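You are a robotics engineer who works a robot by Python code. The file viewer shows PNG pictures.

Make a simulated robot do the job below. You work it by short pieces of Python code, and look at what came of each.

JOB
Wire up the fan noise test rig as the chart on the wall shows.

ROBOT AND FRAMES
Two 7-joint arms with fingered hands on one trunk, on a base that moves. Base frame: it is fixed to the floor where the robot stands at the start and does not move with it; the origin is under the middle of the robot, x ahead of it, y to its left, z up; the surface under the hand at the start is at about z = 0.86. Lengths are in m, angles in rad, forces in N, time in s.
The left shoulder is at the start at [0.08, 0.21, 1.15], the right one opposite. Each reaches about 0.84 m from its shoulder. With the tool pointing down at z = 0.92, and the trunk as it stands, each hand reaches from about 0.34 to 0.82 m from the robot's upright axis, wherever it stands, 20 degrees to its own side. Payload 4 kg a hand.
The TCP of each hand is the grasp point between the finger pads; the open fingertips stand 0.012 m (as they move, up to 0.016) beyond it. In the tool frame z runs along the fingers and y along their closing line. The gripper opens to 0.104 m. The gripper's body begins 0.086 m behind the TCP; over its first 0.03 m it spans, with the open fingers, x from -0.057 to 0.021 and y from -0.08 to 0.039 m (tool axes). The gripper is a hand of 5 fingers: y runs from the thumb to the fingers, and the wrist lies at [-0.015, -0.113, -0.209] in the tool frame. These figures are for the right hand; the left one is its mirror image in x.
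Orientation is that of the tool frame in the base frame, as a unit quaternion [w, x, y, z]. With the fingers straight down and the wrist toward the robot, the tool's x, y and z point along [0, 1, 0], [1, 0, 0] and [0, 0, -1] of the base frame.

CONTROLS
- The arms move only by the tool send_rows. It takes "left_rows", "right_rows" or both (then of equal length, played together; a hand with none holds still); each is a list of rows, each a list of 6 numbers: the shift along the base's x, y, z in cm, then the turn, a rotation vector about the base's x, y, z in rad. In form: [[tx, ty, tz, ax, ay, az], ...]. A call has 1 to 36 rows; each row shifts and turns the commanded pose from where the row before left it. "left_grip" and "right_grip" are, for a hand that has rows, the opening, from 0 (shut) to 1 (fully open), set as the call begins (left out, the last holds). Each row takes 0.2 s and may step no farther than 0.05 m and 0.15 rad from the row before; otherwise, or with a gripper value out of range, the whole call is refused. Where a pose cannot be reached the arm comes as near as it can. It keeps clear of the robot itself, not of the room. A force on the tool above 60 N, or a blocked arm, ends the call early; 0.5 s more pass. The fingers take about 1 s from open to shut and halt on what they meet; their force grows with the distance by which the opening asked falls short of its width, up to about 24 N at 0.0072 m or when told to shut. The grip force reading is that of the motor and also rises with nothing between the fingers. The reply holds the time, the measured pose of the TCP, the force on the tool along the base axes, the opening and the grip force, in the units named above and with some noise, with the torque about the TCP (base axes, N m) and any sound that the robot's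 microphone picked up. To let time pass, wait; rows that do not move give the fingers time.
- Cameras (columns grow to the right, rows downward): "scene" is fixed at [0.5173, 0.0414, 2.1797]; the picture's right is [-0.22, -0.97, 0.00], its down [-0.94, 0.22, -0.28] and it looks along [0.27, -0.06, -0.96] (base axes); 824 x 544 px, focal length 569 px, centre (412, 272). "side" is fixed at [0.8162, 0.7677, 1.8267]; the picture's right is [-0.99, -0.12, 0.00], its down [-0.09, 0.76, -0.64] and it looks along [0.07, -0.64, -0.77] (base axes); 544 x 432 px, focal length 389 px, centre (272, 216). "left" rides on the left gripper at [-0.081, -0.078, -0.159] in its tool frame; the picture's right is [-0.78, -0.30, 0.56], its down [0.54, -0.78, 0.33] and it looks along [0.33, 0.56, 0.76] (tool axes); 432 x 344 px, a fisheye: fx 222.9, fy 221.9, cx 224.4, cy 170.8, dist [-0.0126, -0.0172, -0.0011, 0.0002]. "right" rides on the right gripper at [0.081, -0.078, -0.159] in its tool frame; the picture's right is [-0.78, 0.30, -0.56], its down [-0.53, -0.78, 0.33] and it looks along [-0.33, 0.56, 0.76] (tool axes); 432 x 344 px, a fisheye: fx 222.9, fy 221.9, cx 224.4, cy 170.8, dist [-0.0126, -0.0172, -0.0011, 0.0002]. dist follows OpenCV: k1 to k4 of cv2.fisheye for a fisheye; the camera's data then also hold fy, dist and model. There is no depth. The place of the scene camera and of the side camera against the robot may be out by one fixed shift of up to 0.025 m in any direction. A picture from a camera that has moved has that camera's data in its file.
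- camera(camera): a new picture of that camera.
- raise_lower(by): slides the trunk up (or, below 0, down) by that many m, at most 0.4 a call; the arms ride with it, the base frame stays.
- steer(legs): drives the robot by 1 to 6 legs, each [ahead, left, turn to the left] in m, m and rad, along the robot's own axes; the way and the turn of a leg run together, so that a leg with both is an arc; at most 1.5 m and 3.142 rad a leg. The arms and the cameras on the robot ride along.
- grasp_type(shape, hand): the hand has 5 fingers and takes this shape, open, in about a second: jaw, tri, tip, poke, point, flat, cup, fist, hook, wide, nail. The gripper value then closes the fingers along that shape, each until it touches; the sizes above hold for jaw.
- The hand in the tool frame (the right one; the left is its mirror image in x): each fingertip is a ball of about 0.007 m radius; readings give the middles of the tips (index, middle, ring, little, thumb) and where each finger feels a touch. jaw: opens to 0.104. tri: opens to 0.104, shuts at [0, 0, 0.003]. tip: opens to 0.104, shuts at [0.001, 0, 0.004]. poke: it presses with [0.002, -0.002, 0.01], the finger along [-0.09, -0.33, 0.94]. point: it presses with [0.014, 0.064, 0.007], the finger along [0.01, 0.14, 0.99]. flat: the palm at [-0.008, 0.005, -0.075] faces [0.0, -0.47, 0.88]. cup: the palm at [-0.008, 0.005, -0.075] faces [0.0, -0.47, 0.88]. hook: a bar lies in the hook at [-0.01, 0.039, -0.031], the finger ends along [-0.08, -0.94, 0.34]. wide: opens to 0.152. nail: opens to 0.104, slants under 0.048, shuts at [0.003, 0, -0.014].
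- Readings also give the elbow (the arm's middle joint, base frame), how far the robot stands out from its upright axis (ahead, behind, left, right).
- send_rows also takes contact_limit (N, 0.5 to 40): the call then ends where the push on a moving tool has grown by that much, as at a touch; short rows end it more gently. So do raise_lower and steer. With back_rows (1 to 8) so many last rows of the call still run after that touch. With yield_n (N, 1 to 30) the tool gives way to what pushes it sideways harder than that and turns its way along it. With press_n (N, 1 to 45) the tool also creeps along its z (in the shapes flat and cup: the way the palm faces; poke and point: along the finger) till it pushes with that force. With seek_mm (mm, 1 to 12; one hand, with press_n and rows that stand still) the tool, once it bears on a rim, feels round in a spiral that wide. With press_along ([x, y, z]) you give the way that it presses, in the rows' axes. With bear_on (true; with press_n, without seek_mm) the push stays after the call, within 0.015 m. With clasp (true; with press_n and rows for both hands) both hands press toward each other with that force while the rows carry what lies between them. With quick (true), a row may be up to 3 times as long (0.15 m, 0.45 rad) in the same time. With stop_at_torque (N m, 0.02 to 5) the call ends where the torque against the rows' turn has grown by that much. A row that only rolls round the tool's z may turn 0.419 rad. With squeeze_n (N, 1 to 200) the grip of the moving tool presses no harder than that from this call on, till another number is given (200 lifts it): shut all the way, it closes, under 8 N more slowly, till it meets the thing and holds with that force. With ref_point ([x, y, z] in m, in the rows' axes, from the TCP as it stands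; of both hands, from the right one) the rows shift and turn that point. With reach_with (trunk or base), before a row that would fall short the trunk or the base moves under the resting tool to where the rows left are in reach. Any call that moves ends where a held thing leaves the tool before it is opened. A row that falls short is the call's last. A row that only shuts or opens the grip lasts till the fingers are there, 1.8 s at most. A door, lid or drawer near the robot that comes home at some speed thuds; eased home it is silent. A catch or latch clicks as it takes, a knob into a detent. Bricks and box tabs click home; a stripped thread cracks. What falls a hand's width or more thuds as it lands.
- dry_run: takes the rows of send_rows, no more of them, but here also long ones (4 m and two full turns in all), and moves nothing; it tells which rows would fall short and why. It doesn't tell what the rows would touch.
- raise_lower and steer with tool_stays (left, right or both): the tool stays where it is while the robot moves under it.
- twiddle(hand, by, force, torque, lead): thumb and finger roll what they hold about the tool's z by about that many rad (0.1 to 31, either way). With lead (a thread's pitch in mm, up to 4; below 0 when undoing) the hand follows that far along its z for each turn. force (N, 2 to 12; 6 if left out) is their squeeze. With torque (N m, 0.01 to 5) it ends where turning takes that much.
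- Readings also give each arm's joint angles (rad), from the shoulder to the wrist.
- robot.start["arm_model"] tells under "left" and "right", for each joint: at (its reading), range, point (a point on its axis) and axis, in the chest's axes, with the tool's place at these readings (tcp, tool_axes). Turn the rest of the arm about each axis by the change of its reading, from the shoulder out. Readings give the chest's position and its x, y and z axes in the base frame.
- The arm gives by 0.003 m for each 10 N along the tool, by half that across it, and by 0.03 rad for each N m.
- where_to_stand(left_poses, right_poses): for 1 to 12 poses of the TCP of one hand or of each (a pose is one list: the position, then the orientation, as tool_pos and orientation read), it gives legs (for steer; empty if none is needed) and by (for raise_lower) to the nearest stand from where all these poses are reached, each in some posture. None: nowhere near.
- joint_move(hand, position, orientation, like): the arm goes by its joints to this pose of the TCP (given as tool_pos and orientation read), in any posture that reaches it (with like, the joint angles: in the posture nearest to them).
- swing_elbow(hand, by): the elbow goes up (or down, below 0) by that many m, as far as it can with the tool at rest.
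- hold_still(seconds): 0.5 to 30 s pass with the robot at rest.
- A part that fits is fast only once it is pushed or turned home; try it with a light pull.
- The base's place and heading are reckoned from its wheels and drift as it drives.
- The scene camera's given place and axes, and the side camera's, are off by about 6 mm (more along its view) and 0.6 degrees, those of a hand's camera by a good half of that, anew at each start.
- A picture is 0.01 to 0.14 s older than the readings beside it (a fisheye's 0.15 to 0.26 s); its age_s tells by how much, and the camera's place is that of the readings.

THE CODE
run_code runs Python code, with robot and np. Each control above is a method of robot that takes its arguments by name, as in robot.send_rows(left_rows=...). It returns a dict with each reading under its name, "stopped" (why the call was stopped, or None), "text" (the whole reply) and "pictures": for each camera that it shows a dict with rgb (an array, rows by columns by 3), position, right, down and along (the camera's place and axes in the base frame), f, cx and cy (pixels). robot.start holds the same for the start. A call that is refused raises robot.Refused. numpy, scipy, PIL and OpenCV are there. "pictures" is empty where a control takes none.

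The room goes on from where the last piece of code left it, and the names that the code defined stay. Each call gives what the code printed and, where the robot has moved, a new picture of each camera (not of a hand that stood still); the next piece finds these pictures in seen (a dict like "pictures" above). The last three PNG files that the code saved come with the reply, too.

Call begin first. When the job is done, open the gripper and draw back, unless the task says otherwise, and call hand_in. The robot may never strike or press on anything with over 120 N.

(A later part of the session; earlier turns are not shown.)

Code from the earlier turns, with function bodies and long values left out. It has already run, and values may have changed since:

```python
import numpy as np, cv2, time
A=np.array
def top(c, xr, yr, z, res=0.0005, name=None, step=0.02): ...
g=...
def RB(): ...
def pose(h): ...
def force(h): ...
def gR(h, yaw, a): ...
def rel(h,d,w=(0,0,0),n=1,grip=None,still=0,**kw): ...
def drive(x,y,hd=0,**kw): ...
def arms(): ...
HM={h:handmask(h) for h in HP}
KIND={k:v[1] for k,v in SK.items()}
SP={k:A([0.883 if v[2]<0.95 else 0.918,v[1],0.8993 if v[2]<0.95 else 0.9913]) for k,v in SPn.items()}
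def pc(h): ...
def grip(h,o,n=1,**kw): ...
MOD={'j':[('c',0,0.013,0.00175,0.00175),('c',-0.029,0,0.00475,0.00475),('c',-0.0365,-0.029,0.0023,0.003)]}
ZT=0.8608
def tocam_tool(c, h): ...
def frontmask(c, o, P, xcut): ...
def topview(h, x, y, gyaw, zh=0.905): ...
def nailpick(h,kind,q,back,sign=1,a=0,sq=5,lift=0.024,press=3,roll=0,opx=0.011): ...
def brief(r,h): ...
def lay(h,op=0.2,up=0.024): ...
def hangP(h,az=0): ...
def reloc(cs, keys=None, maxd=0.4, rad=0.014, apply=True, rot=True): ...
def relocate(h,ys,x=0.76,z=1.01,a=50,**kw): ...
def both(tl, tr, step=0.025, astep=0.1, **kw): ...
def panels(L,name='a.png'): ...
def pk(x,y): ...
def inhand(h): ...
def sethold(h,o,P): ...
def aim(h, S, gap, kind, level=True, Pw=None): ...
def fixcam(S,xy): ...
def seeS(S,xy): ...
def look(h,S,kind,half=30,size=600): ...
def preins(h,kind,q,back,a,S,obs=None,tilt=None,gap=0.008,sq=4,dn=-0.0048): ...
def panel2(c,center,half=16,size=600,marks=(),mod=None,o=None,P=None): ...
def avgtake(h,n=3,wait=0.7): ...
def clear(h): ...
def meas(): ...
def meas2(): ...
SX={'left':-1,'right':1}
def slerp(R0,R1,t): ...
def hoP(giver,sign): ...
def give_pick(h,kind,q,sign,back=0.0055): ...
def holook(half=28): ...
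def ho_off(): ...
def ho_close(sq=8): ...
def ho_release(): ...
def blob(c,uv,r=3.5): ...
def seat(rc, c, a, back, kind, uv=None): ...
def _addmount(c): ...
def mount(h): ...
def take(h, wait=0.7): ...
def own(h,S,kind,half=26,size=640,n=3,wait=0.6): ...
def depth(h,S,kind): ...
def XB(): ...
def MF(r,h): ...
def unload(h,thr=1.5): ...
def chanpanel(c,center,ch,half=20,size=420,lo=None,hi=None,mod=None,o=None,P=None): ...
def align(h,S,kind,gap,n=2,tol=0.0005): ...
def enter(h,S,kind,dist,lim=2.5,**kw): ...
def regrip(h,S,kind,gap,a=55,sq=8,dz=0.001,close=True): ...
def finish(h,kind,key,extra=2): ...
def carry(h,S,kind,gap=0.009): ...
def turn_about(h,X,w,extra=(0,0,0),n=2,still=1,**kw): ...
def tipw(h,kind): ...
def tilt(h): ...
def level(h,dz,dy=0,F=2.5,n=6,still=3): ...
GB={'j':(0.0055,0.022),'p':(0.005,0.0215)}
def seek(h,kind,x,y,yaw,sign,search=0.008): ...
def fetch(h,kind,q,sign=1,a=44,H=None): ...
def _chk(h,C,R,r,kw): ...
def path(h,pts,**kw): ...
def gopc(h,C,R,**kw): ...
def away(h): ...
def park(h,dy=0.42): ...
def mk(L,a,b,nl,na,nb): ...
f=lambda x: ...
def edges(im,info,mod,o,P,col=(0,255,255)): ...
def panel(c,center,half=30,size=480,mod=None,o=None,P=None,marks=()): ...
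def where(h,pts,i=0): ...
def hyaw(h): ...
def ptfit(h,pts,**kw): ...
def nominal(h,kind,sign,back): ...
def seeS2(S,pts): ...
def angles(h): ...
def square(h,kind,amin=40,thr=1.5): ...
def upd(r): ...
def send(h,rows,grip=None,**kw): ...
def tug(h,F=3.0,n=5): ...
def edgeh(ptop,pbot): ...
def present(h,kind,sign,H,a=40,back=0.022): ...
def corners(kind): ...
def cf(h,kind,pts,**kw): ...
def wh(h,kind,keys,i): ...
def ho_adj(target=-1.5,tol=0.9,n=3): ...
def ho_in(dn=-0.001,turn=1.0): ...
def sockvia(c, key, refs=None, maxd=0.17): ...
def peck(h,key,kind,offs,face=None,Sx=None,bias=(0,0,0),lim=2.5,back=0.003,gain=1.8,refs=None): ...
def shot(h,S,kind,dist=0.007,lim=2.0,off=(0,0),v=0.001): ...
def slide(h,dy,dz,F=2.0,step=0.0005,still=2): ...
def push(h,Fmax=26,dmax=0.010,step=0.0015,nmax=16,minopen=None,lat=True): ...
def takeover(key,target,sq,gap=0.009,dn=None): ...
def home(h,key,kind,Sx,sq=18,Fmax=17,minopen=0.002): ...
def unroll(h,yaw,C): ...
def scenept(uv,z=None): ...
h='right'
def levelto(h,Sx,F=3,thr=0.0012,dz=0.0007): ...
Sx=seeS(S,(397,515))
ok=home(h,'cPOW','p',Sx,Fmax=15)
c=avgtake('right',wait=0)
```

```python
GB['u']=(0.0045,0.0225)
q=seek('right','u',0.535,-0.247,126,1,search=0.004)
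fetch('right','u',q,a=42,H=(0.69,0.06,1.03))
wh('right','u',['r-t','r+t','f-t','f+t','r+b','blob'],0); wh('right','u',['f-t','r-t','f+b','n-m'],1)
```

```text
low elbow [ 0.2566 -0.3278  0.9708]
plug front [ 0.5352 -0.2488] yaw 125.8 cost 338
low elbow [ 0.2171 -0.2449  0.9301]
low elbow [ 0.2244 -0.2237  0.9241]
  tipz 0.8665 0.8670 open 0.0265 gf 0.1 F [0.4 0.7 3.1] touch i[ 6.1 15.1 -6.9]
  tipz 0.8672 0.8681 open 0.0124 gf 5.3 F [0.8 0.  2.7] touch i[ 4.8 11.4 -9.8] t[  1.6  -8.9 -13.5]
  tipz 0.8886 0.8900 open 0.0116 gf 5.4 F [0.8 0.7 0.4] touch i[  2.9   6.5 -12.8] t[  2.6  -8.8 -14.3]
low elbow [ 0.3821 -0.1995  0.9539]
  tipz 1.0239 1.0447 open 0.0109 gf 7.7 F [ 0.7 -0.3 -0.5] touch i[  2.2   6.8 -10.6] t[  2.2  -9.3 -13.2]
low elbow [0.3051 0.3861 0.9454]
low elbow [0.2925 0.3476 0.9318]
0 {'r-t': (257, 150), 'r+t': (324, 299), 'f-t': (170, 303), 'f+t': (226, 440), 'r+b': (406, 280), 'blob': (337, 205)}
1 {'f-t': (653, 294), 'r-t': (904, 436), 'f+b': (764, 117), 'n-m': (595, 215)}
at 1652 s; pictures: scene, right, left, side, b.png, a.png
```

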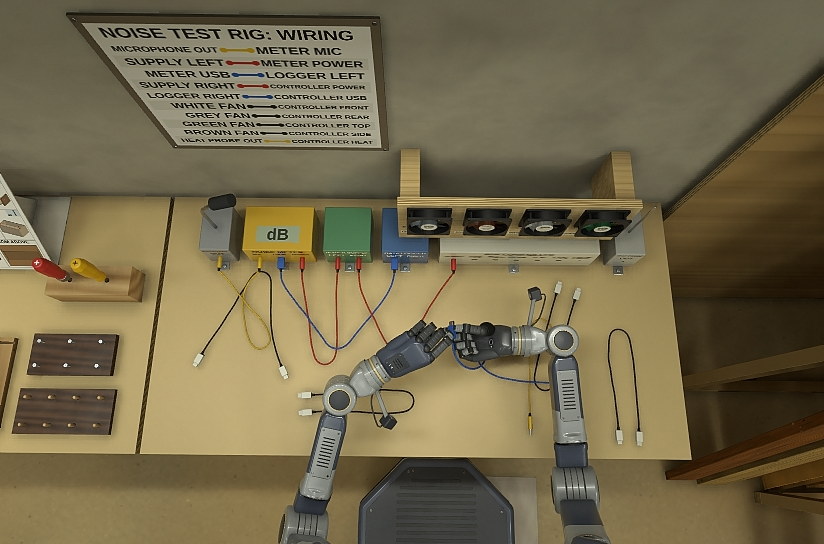

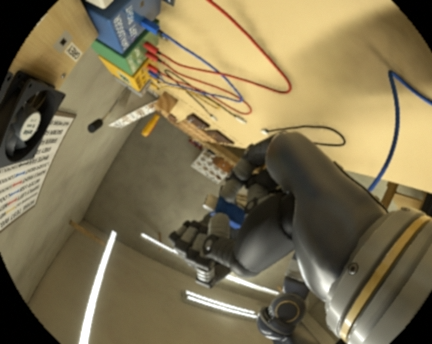

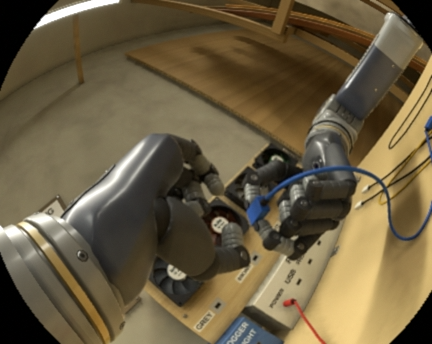

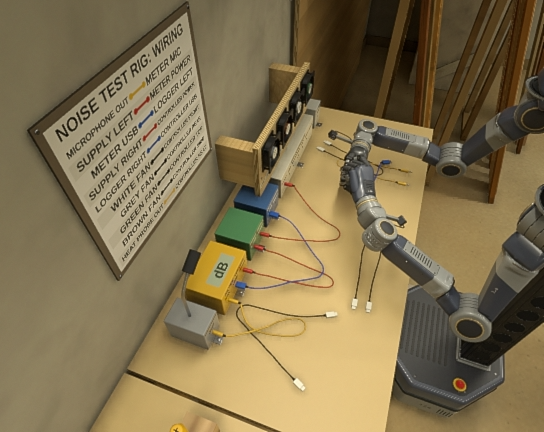

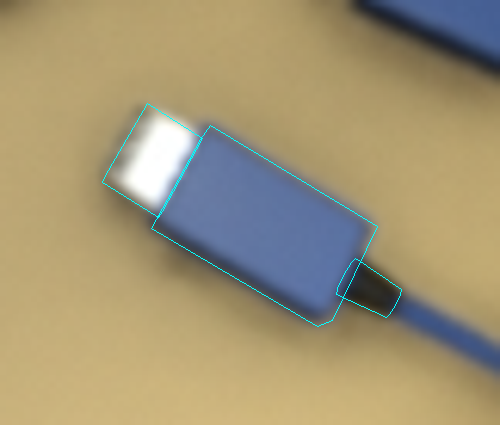

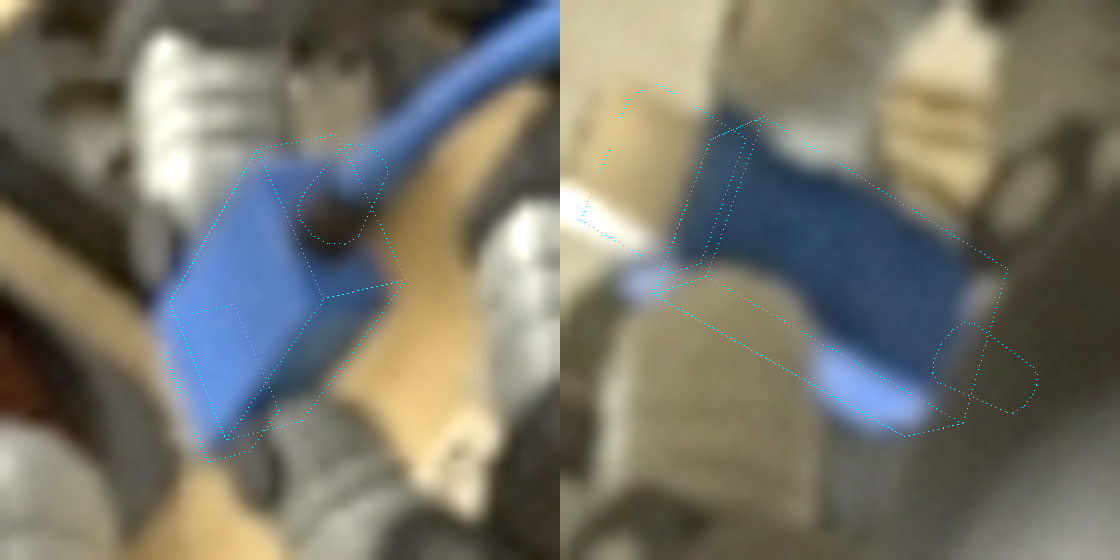

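```python
cf('right','u',[('r-t',(252,160)),('r+t',(315,315)),('f-t',(152,315)),('f+t',(210,452)),('r+b',(390,300)),('blob',(333,225)),('f-t',(615,290)),('f+b',(730,100)),('r-t',(885,435))])
g.ho['back']=0.0235
h='left'; S=SP['cUSB']; co=takeover('cUSB',-0.3,16,gap=0.008); wh(h,'u',['r+t','r-t','f+t','f-t','r+b','blob','n+t'],0)
S1=sockvia(co,'cUSB'); print(None if S1 is None else (S1-S)*1e3)
```

```text
pt fit shift [ 2.8 -0.3  0.7] pitch,yaw,roll [-2.5 -0.5  1.1] res px [-0.1  0.3 -0.1 -0.3  0.2 -0.2 -0.4 -0.1  0.4 -0.3 -0.4 -0.4  0.7 -0.5 -0.3  0.4 -0.1 -1. ]
low elbow [0.2934 0.3389 0.9287]
low elbow [0.291  0.3346 0.9304]
seat [ 2.9 -1.1] [225.8 208.6] [-2.   2.5  0.3] [ 0.4 -0.3  0.4]
  tipz 1.0447 1.0241 open 0.0090 gf 16.1 F [-0.2  0.4  0.9] touch i[ 0.2  5.8 -9.1] t[ -1.4  -9.7 -10.2]
  tipz 1.0226 1.0440 open 0.0109 gf 7.8 F [ 0.9 -0.9  0. ] touch i[  1.9   6.1 -10.7] t[  2.2 -10.1 -13.7]
  tipz 1.0446 1.0240 open 0.0089 gf 16.4 F [ 0.6 -0.9 -0.4] touch i[ 0.5  5.8 -9.1] t[ -1.5 -10.2 -10.1]
low elbow [ 0.3323 -0.2358  0.941 ]
tip-socket mm [-8.6 -2.  -1.7]
  tipz 0.8950 0.8992 open 0.0090 gf 16.2 F [-1.  -0.7  0.6] touch i[ 0.2  6.1 -8.4] t[ -0.1  -9.8 -10.5]
0 {'r+t': (361, 312), 'r-t': (293, 108), 'f+t': (288, 483), 'f-t': (230, 298), 'r+b': (481, 289), 'blob': (391, 186), 'n+t': (284, 507)}
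None
at 1666 s; pictures: scene, right, left, side, a.png
```

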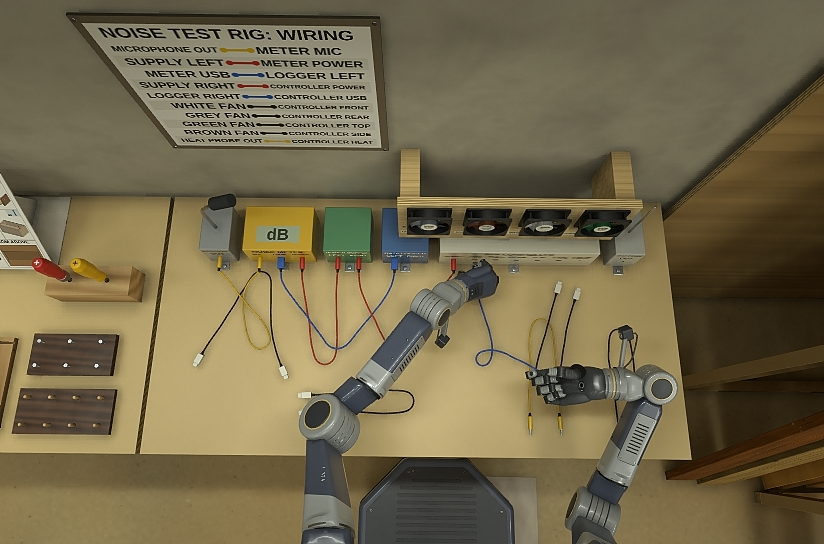

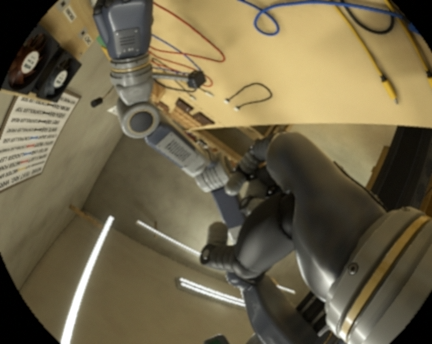

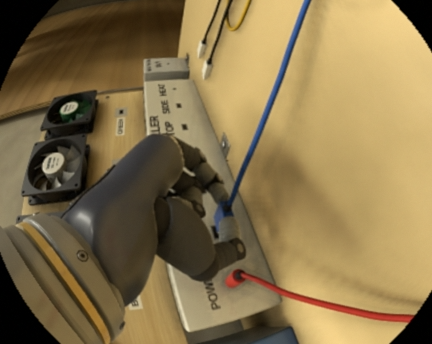

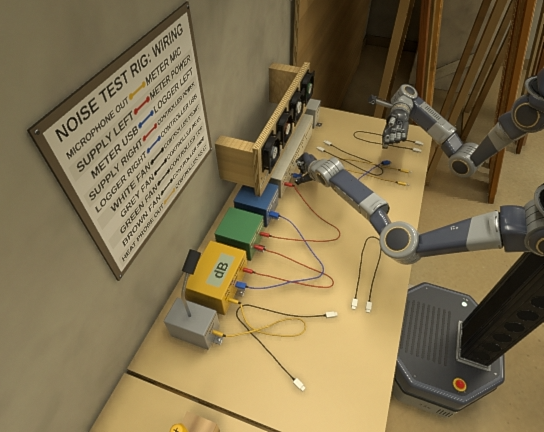

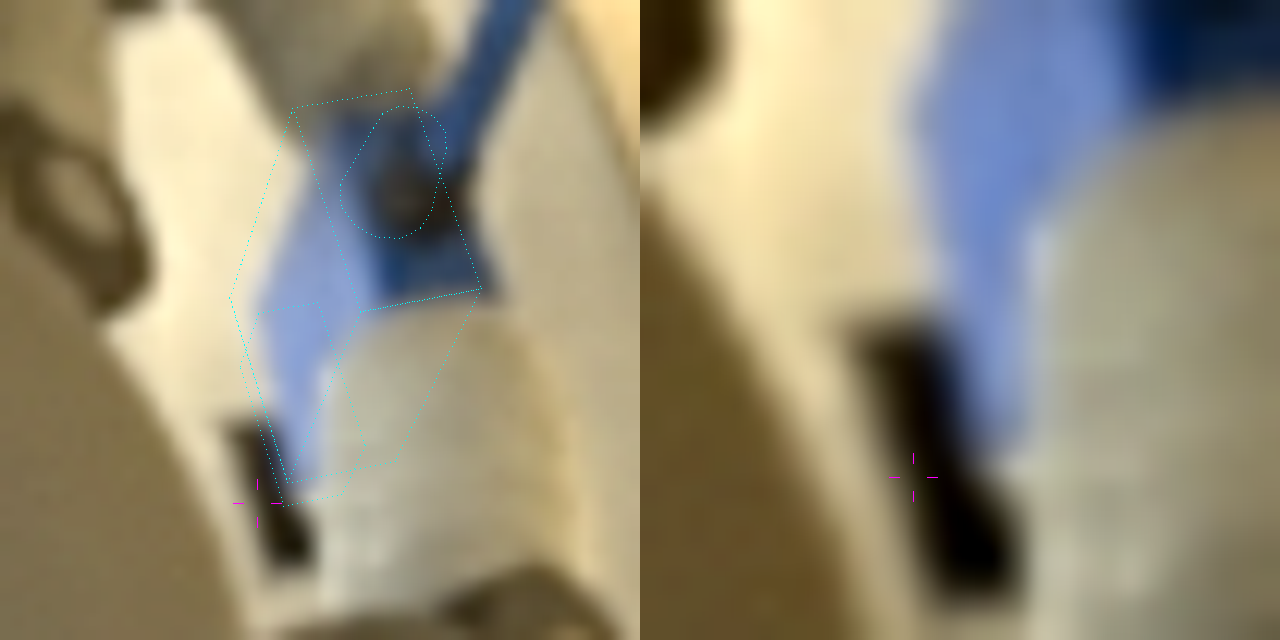

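```python
Sx=seeS2(S,[((-0.00625,0.0025),(222,424)),((0.00625,0.0025),(265,574))])
cf(h,'u',[('r+t',(383,318)),('r-t',(325,115)),('f+t',(299,491)),('f-t',(252,308)),('r+b',(500,302)),('blob',(415,203))],sr=3,sp=(0.001,0.0015,0.0015)); print(angles(h))
r=shot(h,Sx,'u')
co=own(h,Sx,'u')
```

```text
socket seen off by [[0.0, -0.8, -1.6], [0.0, -0.4, -1.4]]
pt fit shift [ 0.2  1.  -1.4] pitch,yaw,roll [-0.9  0.1  2.5] res px [-0.1  0.2 -0.2  0.1  0.1  0.1 -0.1 -0.1  0.2  0.1  0.1 -0.5]
[1.  0.2 2.6]
offset [-8.4 -0.4 -1.1]
depth [-1.2  0.2  2.3] F [ 0.1  0.  -0.2] touch pinch [-31.9  -2.9   2.8]
tip-socket mm [-1.2  0.1  2.3]
at 1669 s; pictures: scene, left, side, a.png
```

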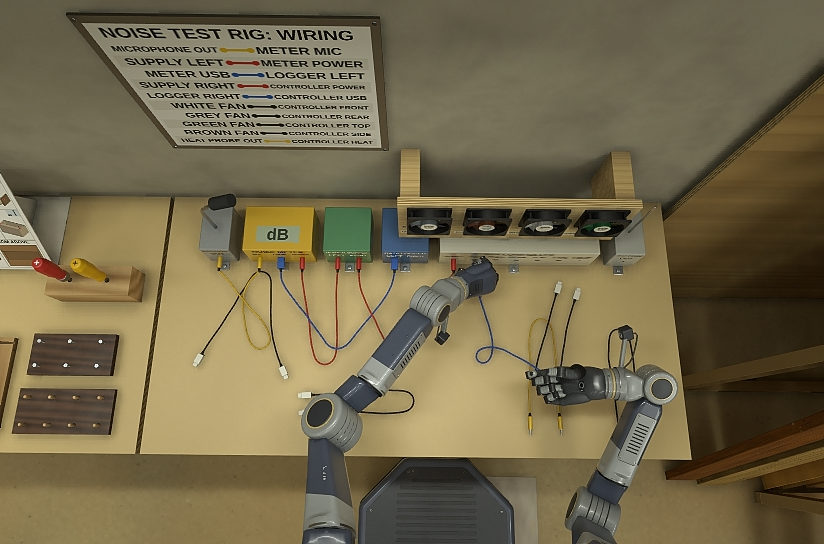

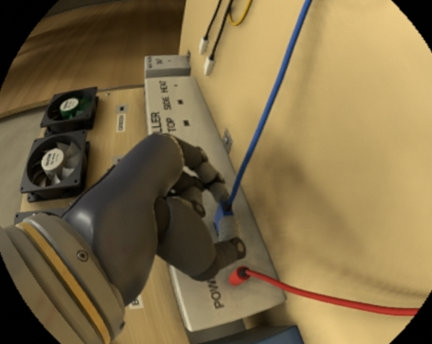

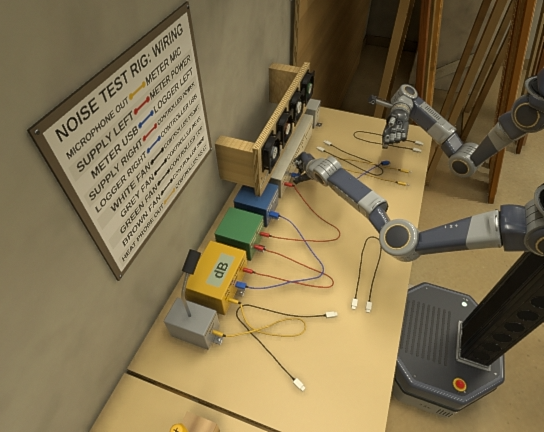

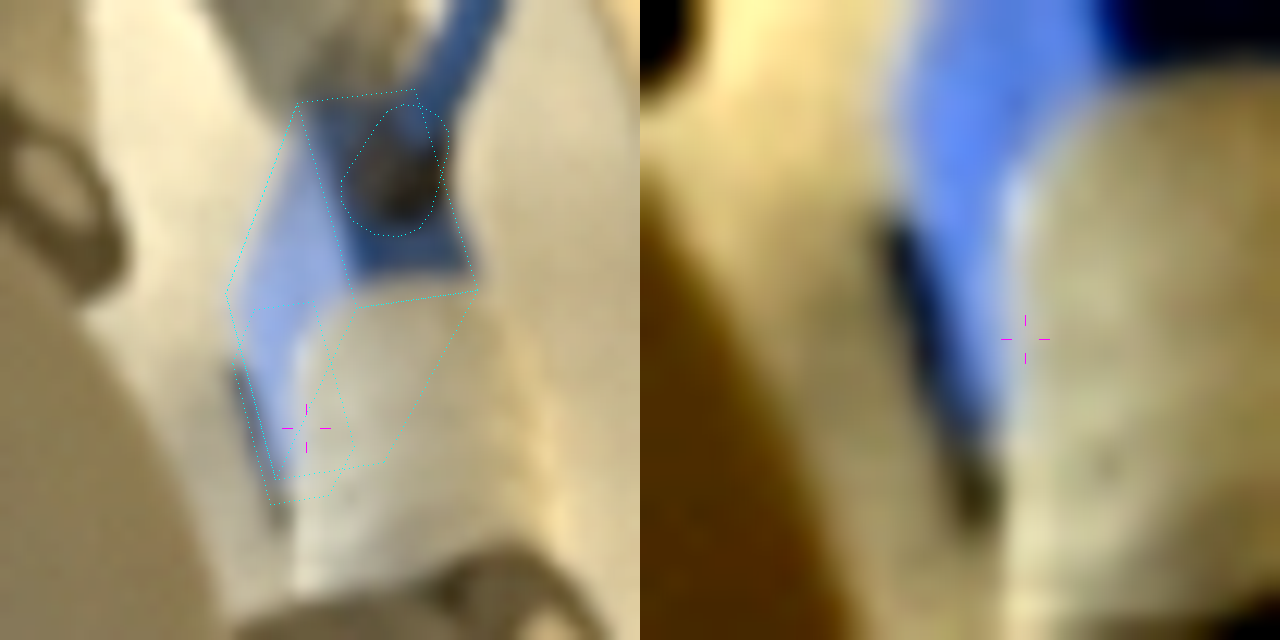

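```python
slide(h,0.0007,0.0005,F=2.5,still=6); print(depth(h,Sx,'u'))
co=own(h,Sx,'u')
```

```text
slide moved [0.8 1.3 0.5] F [-2.4 -1.2 -0.3] None
[-0.4  1.3  2.8]
tip-socket mm [-0.4  1.3  2.8]
at 1672 s; pictures: scene, side, a.png
```

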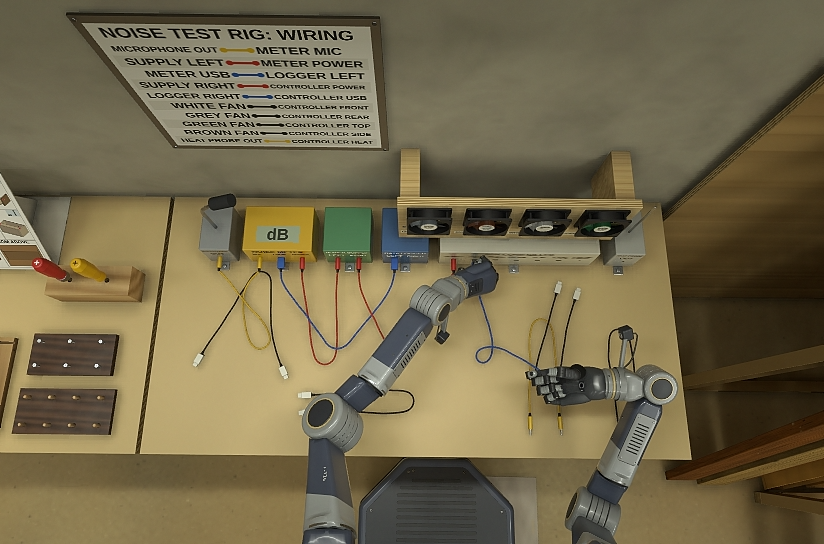

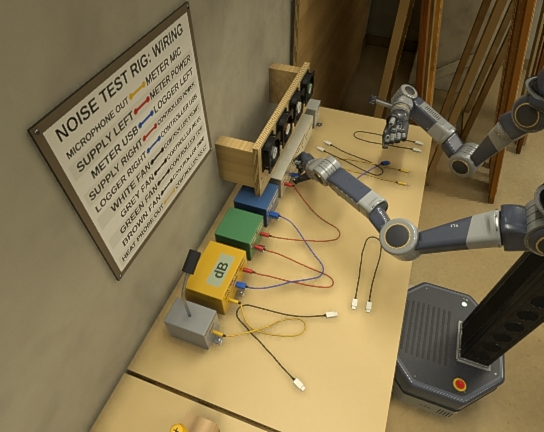

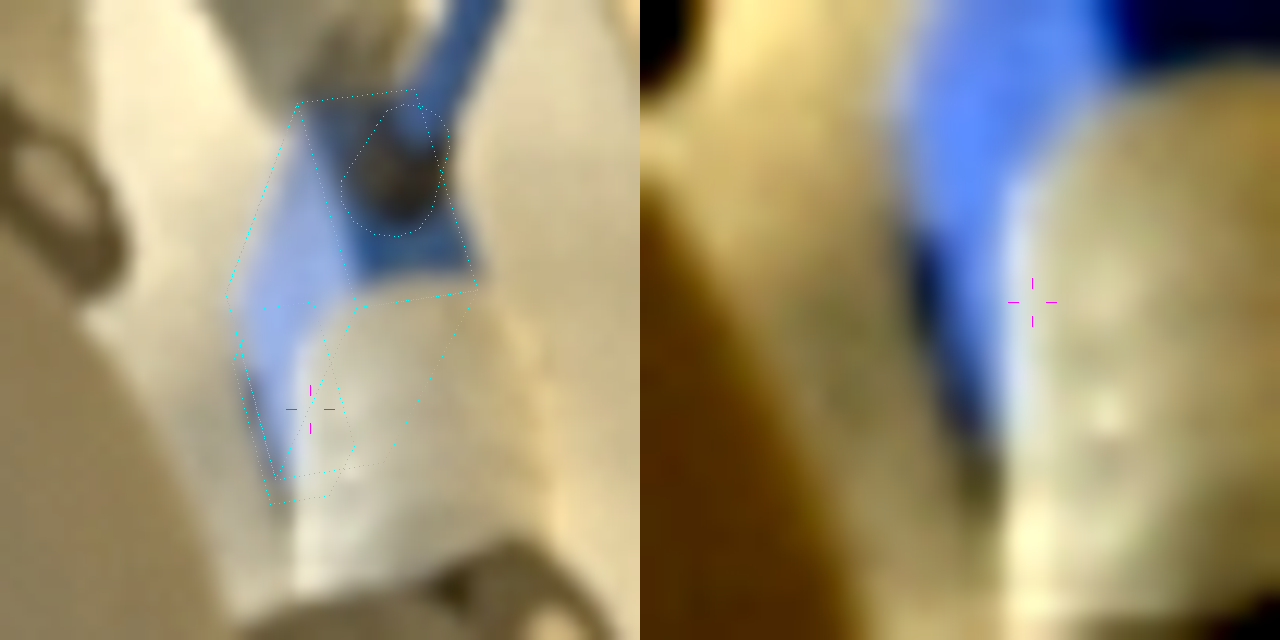

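```python
def wiggle(h,ry=0.0014,rz=0.002,F=2.5,turns=2,n=24,roll=0.0,ph=0.0):
    p0=pc(h); t=np.linspace(0,1,n+1); env=np.minimum(1,t*2)*np.minimum(1,(1-t)*6)
    Y=ry*env*np.cos(2*np.pi*turns*t+ph); Z=rz*env*np.sin(2*np.pi*turns*t+ph); Wx=np.radians(roll)*env*np.sin(2*np.pi*turns*1.7*t)
    rows=[list(map(float,RB()@A([0,Y[i+1]-Y[i],Z[i+1]-Z[i]])*100))+list(map(float,RB()@A([Wx[i+1]-Wx[i],0,0]))) for i in range(n)]+[[0.]*6]*3
    ref=[float(x) for x in RB()@(pc(h)-pose(h)[0])]
    r=send(h,rows,press_n=F,press_along=XB(),ref_point=ref); print('wiggle moved',((pc(h)-p0)*1e3).round(1),'F',force(h).round(1),r['stopped']); return (pc(h)-p0)[0]
turn_about(h,tipw(h,'u'),[-np.radians(2.3),0,0],n=2,still=2,press_n=2.5,press_along=XB()); print(depth(h,Sx,'u'))
if depth(h,Sx,'u')[0]<1.5: wiggle(h)
print(depth(h,Sx,'u')); co=own(h,Sx,'u')
```

```text
[-0.1  0.1  3.5]
wiggle moved [ 2.9  1.6 -1.4] F [-2.3 -0.9  0.7] None
[2.8 1.7 2.2]
tip-socket mm [3.  1.5 2.2]
at 1679 s; pictures: scene, side, a.png
```

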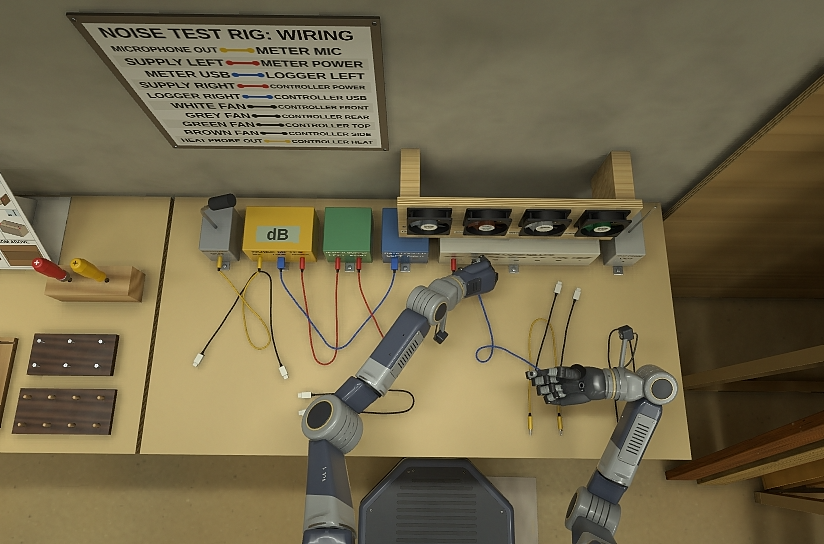

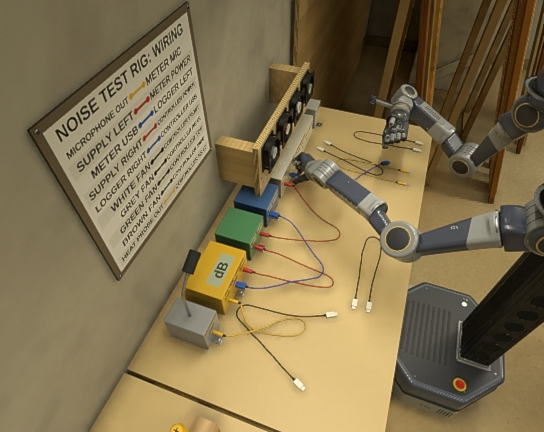

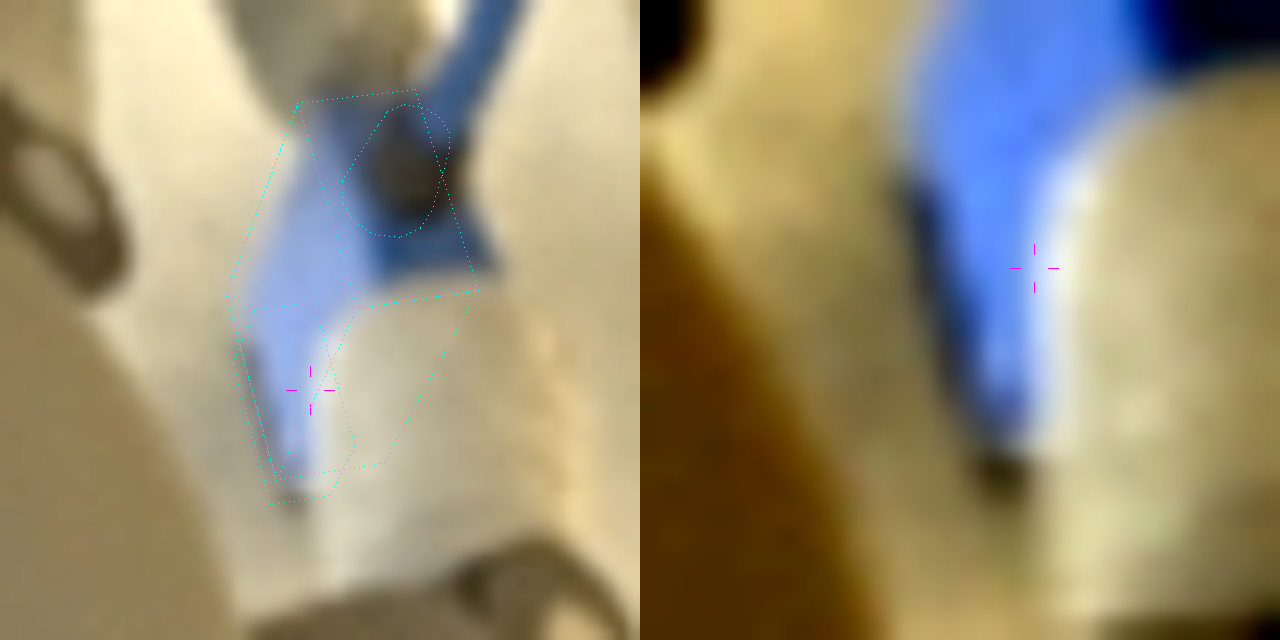

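```python
print(((pc(h)-Sx)*1e3).round(1))
ok=home(h,'cUSB','u',Sx,sq=20,Fmax=15,minopen=0.004)
if not ok: co=own(h,Sx,'u')
```

```text
[-27.8  -1.5   2.6]
push mm:N 0.4:5 1.6:7 2.0:9 2.8:11 2.9:13 6.3:11 6.7:12 8.4:14 10.8:17 | lat [-1.7 -2.7] [1.4 0.2] open 0.0097 
home False [-17.7  -3.6   0.8]
tip-socket mm [13.1 -0.8  0.1]
at 1689 s; pictures: scene, left, side, a.png
```

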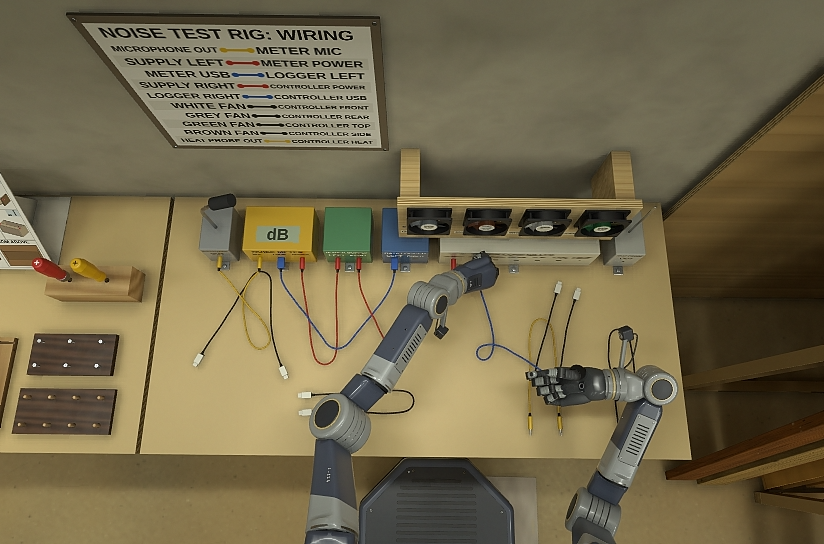

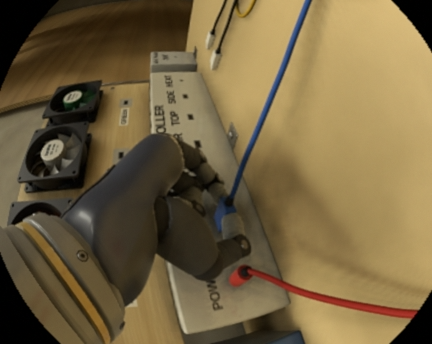

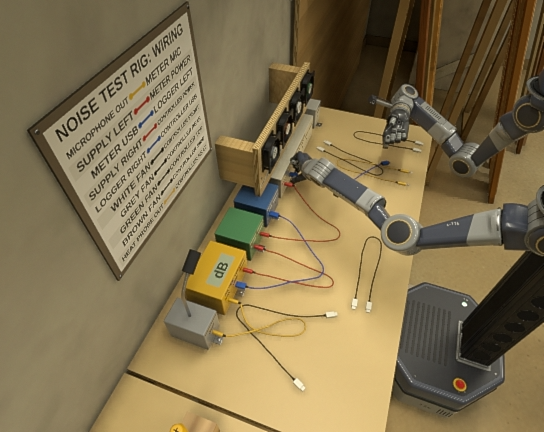

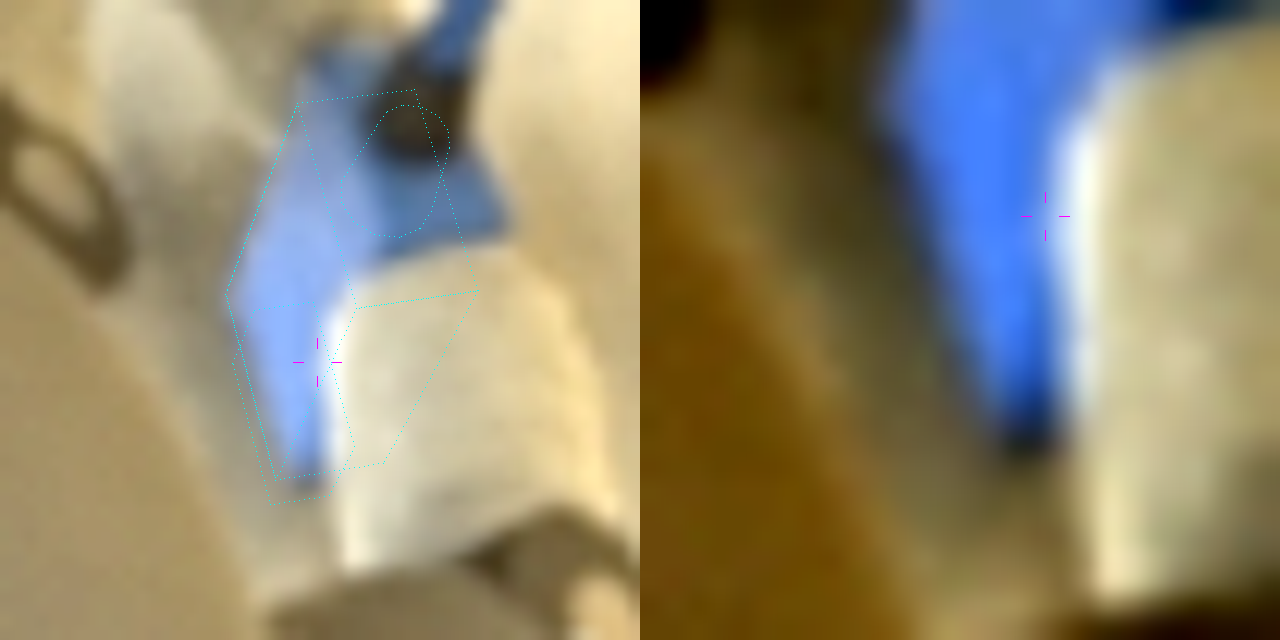

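```python
unload(h); held=tug(h,3.0); print(held)
finish(h,'u','cUSB',extra=0)
def gapview(h,keys,y,x=0.80,z=1.0,name='a.png'):
    gopc(h,(x,y,z),gR(h,-75*SX[h]*-1 if False else 0,25)); c=avgtake(h)
    panels([panel(c,SP[k]-[0.012,0,0],24,480,MOD[KIND[k]][1:],SP[k],np.eye(3)) for k in keys],name); return c
print(KIND)
gopc('left',(0.76,0.02,1.0),gR('left',40,10)); gopc('left',(0.80,0.09,0.975),gR('left',90,0))
c=avgtake('left'); print(c['position']); top(c,(0.83,0.90),(-0.04,0.08),0.8993+0.004,0.00012,'a.png',0.01)
```

```text
tug [-0.8 -0.6  0. ] [ 4.  -1.9 -0.2]
True
{'mic': 'j', 'mMIC': 'j', 'mUSB': 'u', 'mPOW': 'p', 'sL': 'p', 'sR': 'p', 'lL': 'u', 'lR': 'u', 'cPOW': 'p', 'cUSB': 'u', 'cFRONT': 'f', 'cREAR': 'f', 'cTOP': 'f', 'cSIDE': 'f', 'cHEAT': 'j', 'heat': 'j', 'GREY': 'f', 'BROWN': 'f', 'WHITE': 'f', 'GREEN': 'f'}
[0.7252 0.0145 1.1183]
at 1704 s; pictures: scene, left, side, a.png
```

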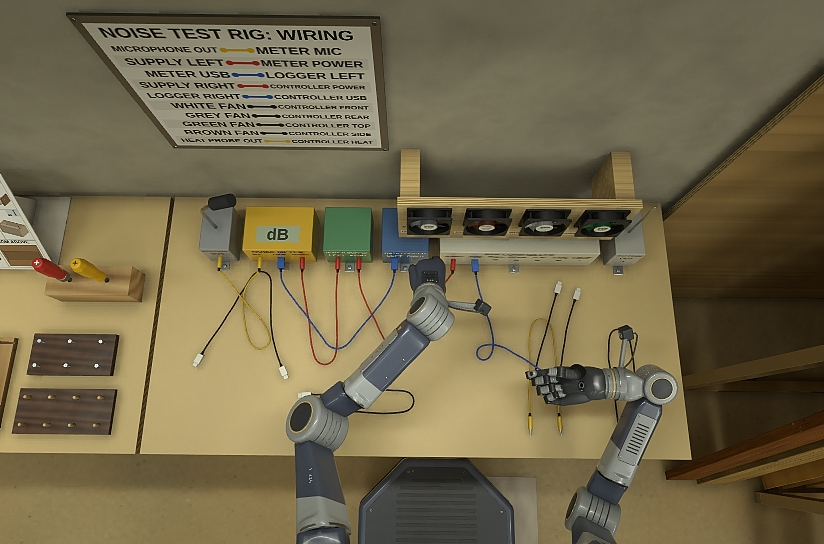

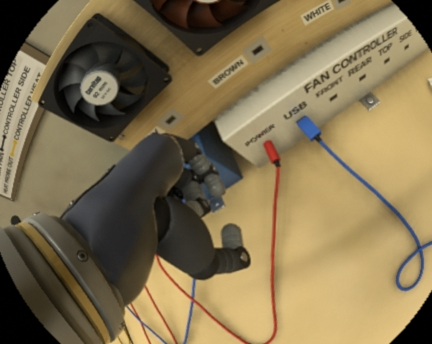

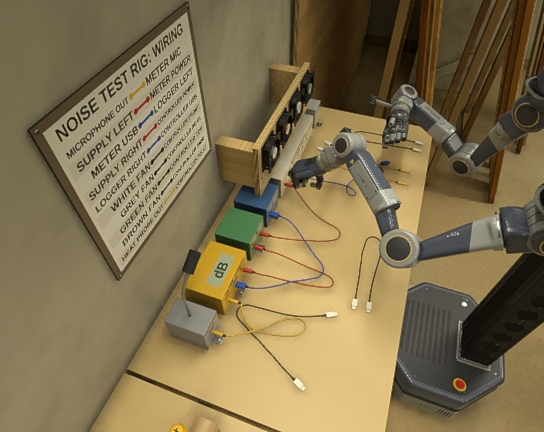

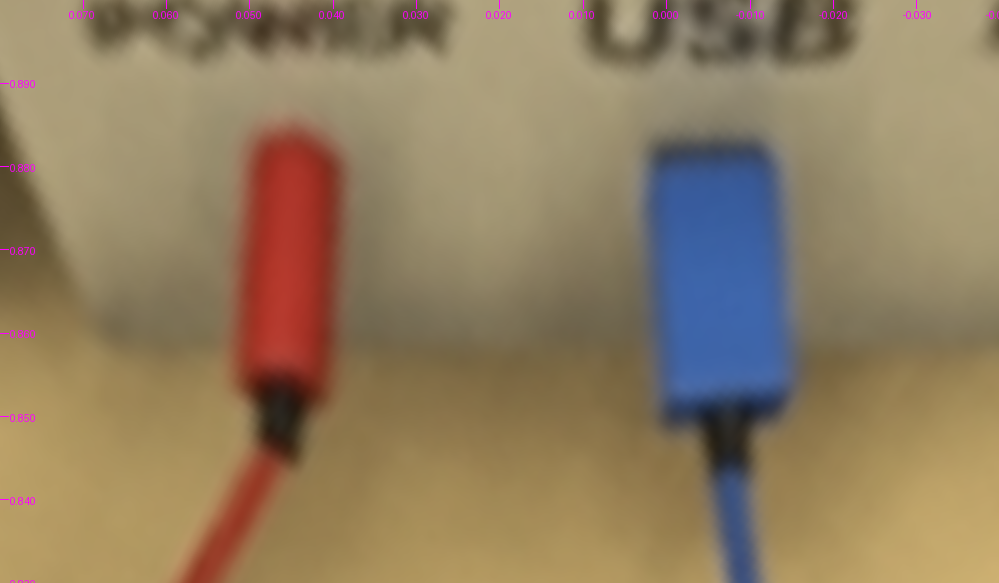

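```python
h='left'; Sx=SP['cUSB']+[0,-0.001,0]
path(h,[((0.77,0.03,0.98),gR(h,30,30)),((0.82,-0.008,0.93),gR(h,0,55))],step=0.025); grip(h,0.2,1)
c=regrip(h,Sx,'u',0.0025); print(((pc(h)-Sx)*1e3).round(1))
```

```text
tipz 0.8988 0.9013 open 0.0001 gf 3.9 F [-1.1 -0.3  0.2] touch i[ 0.5  0.7 -8.1] t[-0.1 -6.  -6.9]
[-38.9  -1.6   1.4]
at 1717 s; pictures: scene, left, side, a.png
```

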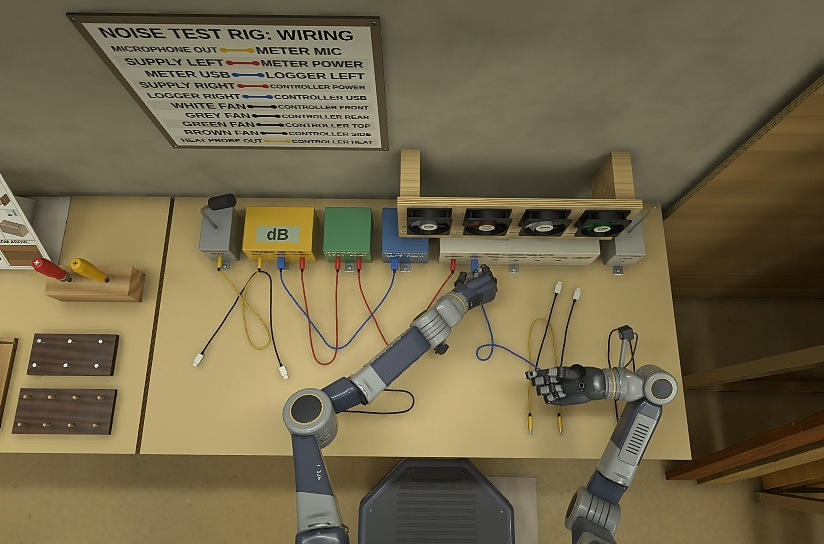

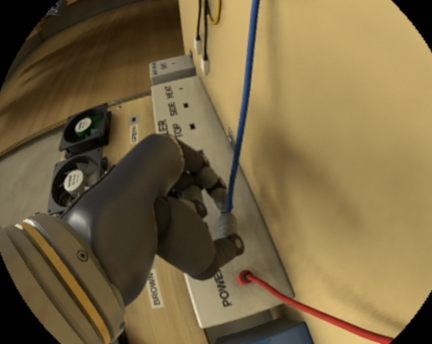

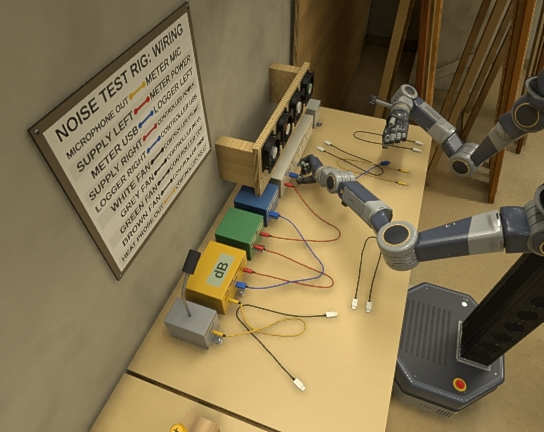

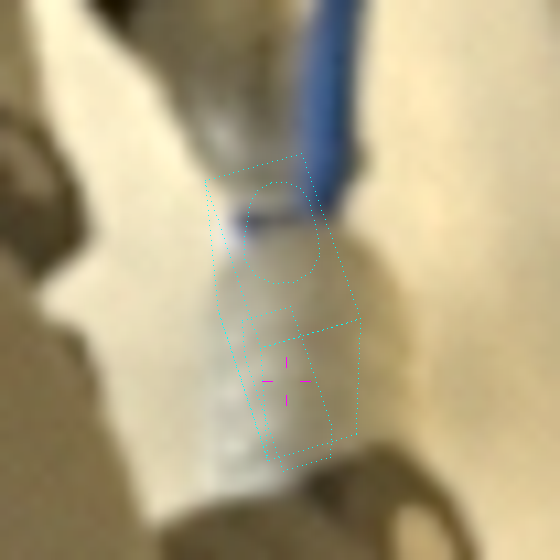

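```python
rel(h,[0,0.001,-0.001],still=1)
ok=push(h,Fmax=22,dmax=0.011,nmax=16); print(ok,((pc(h)-Sx)*1e3).round(1)); brief(g.st,h)
```

```text
>> heard: snap
push mm:N 0.3:6 1.1:7 2.7:7 | lat [-1.6  0.6] [-0.   0.1] open 0.0001 
True [-36.9  -2.2  -0. ]
  tipz 0.8975 0.9000 open 0.0001 gf 8.2 F [-6.5 -0.3 -0.1] touch i[-1.8 -0.2 -7.3] t[-1.1 -5.5 -7.1]
at 1721 s; pictures: scene, side
```

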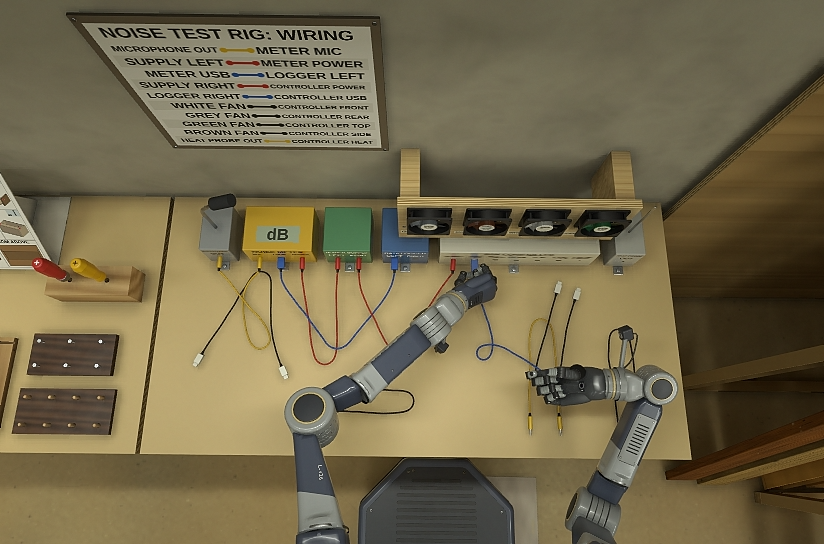

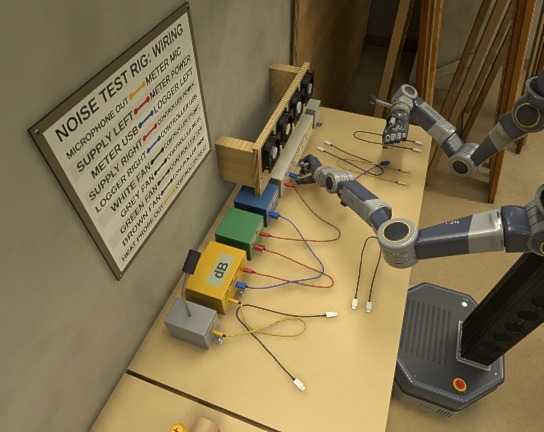

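```python
finish(h,'u','cUSB',extra=3)
park('left',0.36); unroll('right',-40,(0.60,-0.25,1.05))
c=topview('right',0.62,-0.18,-40,zh=0.97); c=avgtake('right',wait=0); c['occ']=HM['right']
top(c,(0.47,0.76),(-0.32,0.02),ZT+0.004,0.0004,'a.png',0.02)
```

```text
push mm:N 1.3:9 2.7:12 3.1:16 | lat [-0.1 -0.9] [2.3 1.8] open 0.0013
at 1741 s; pictures: scene, right, left, side, a.png
```

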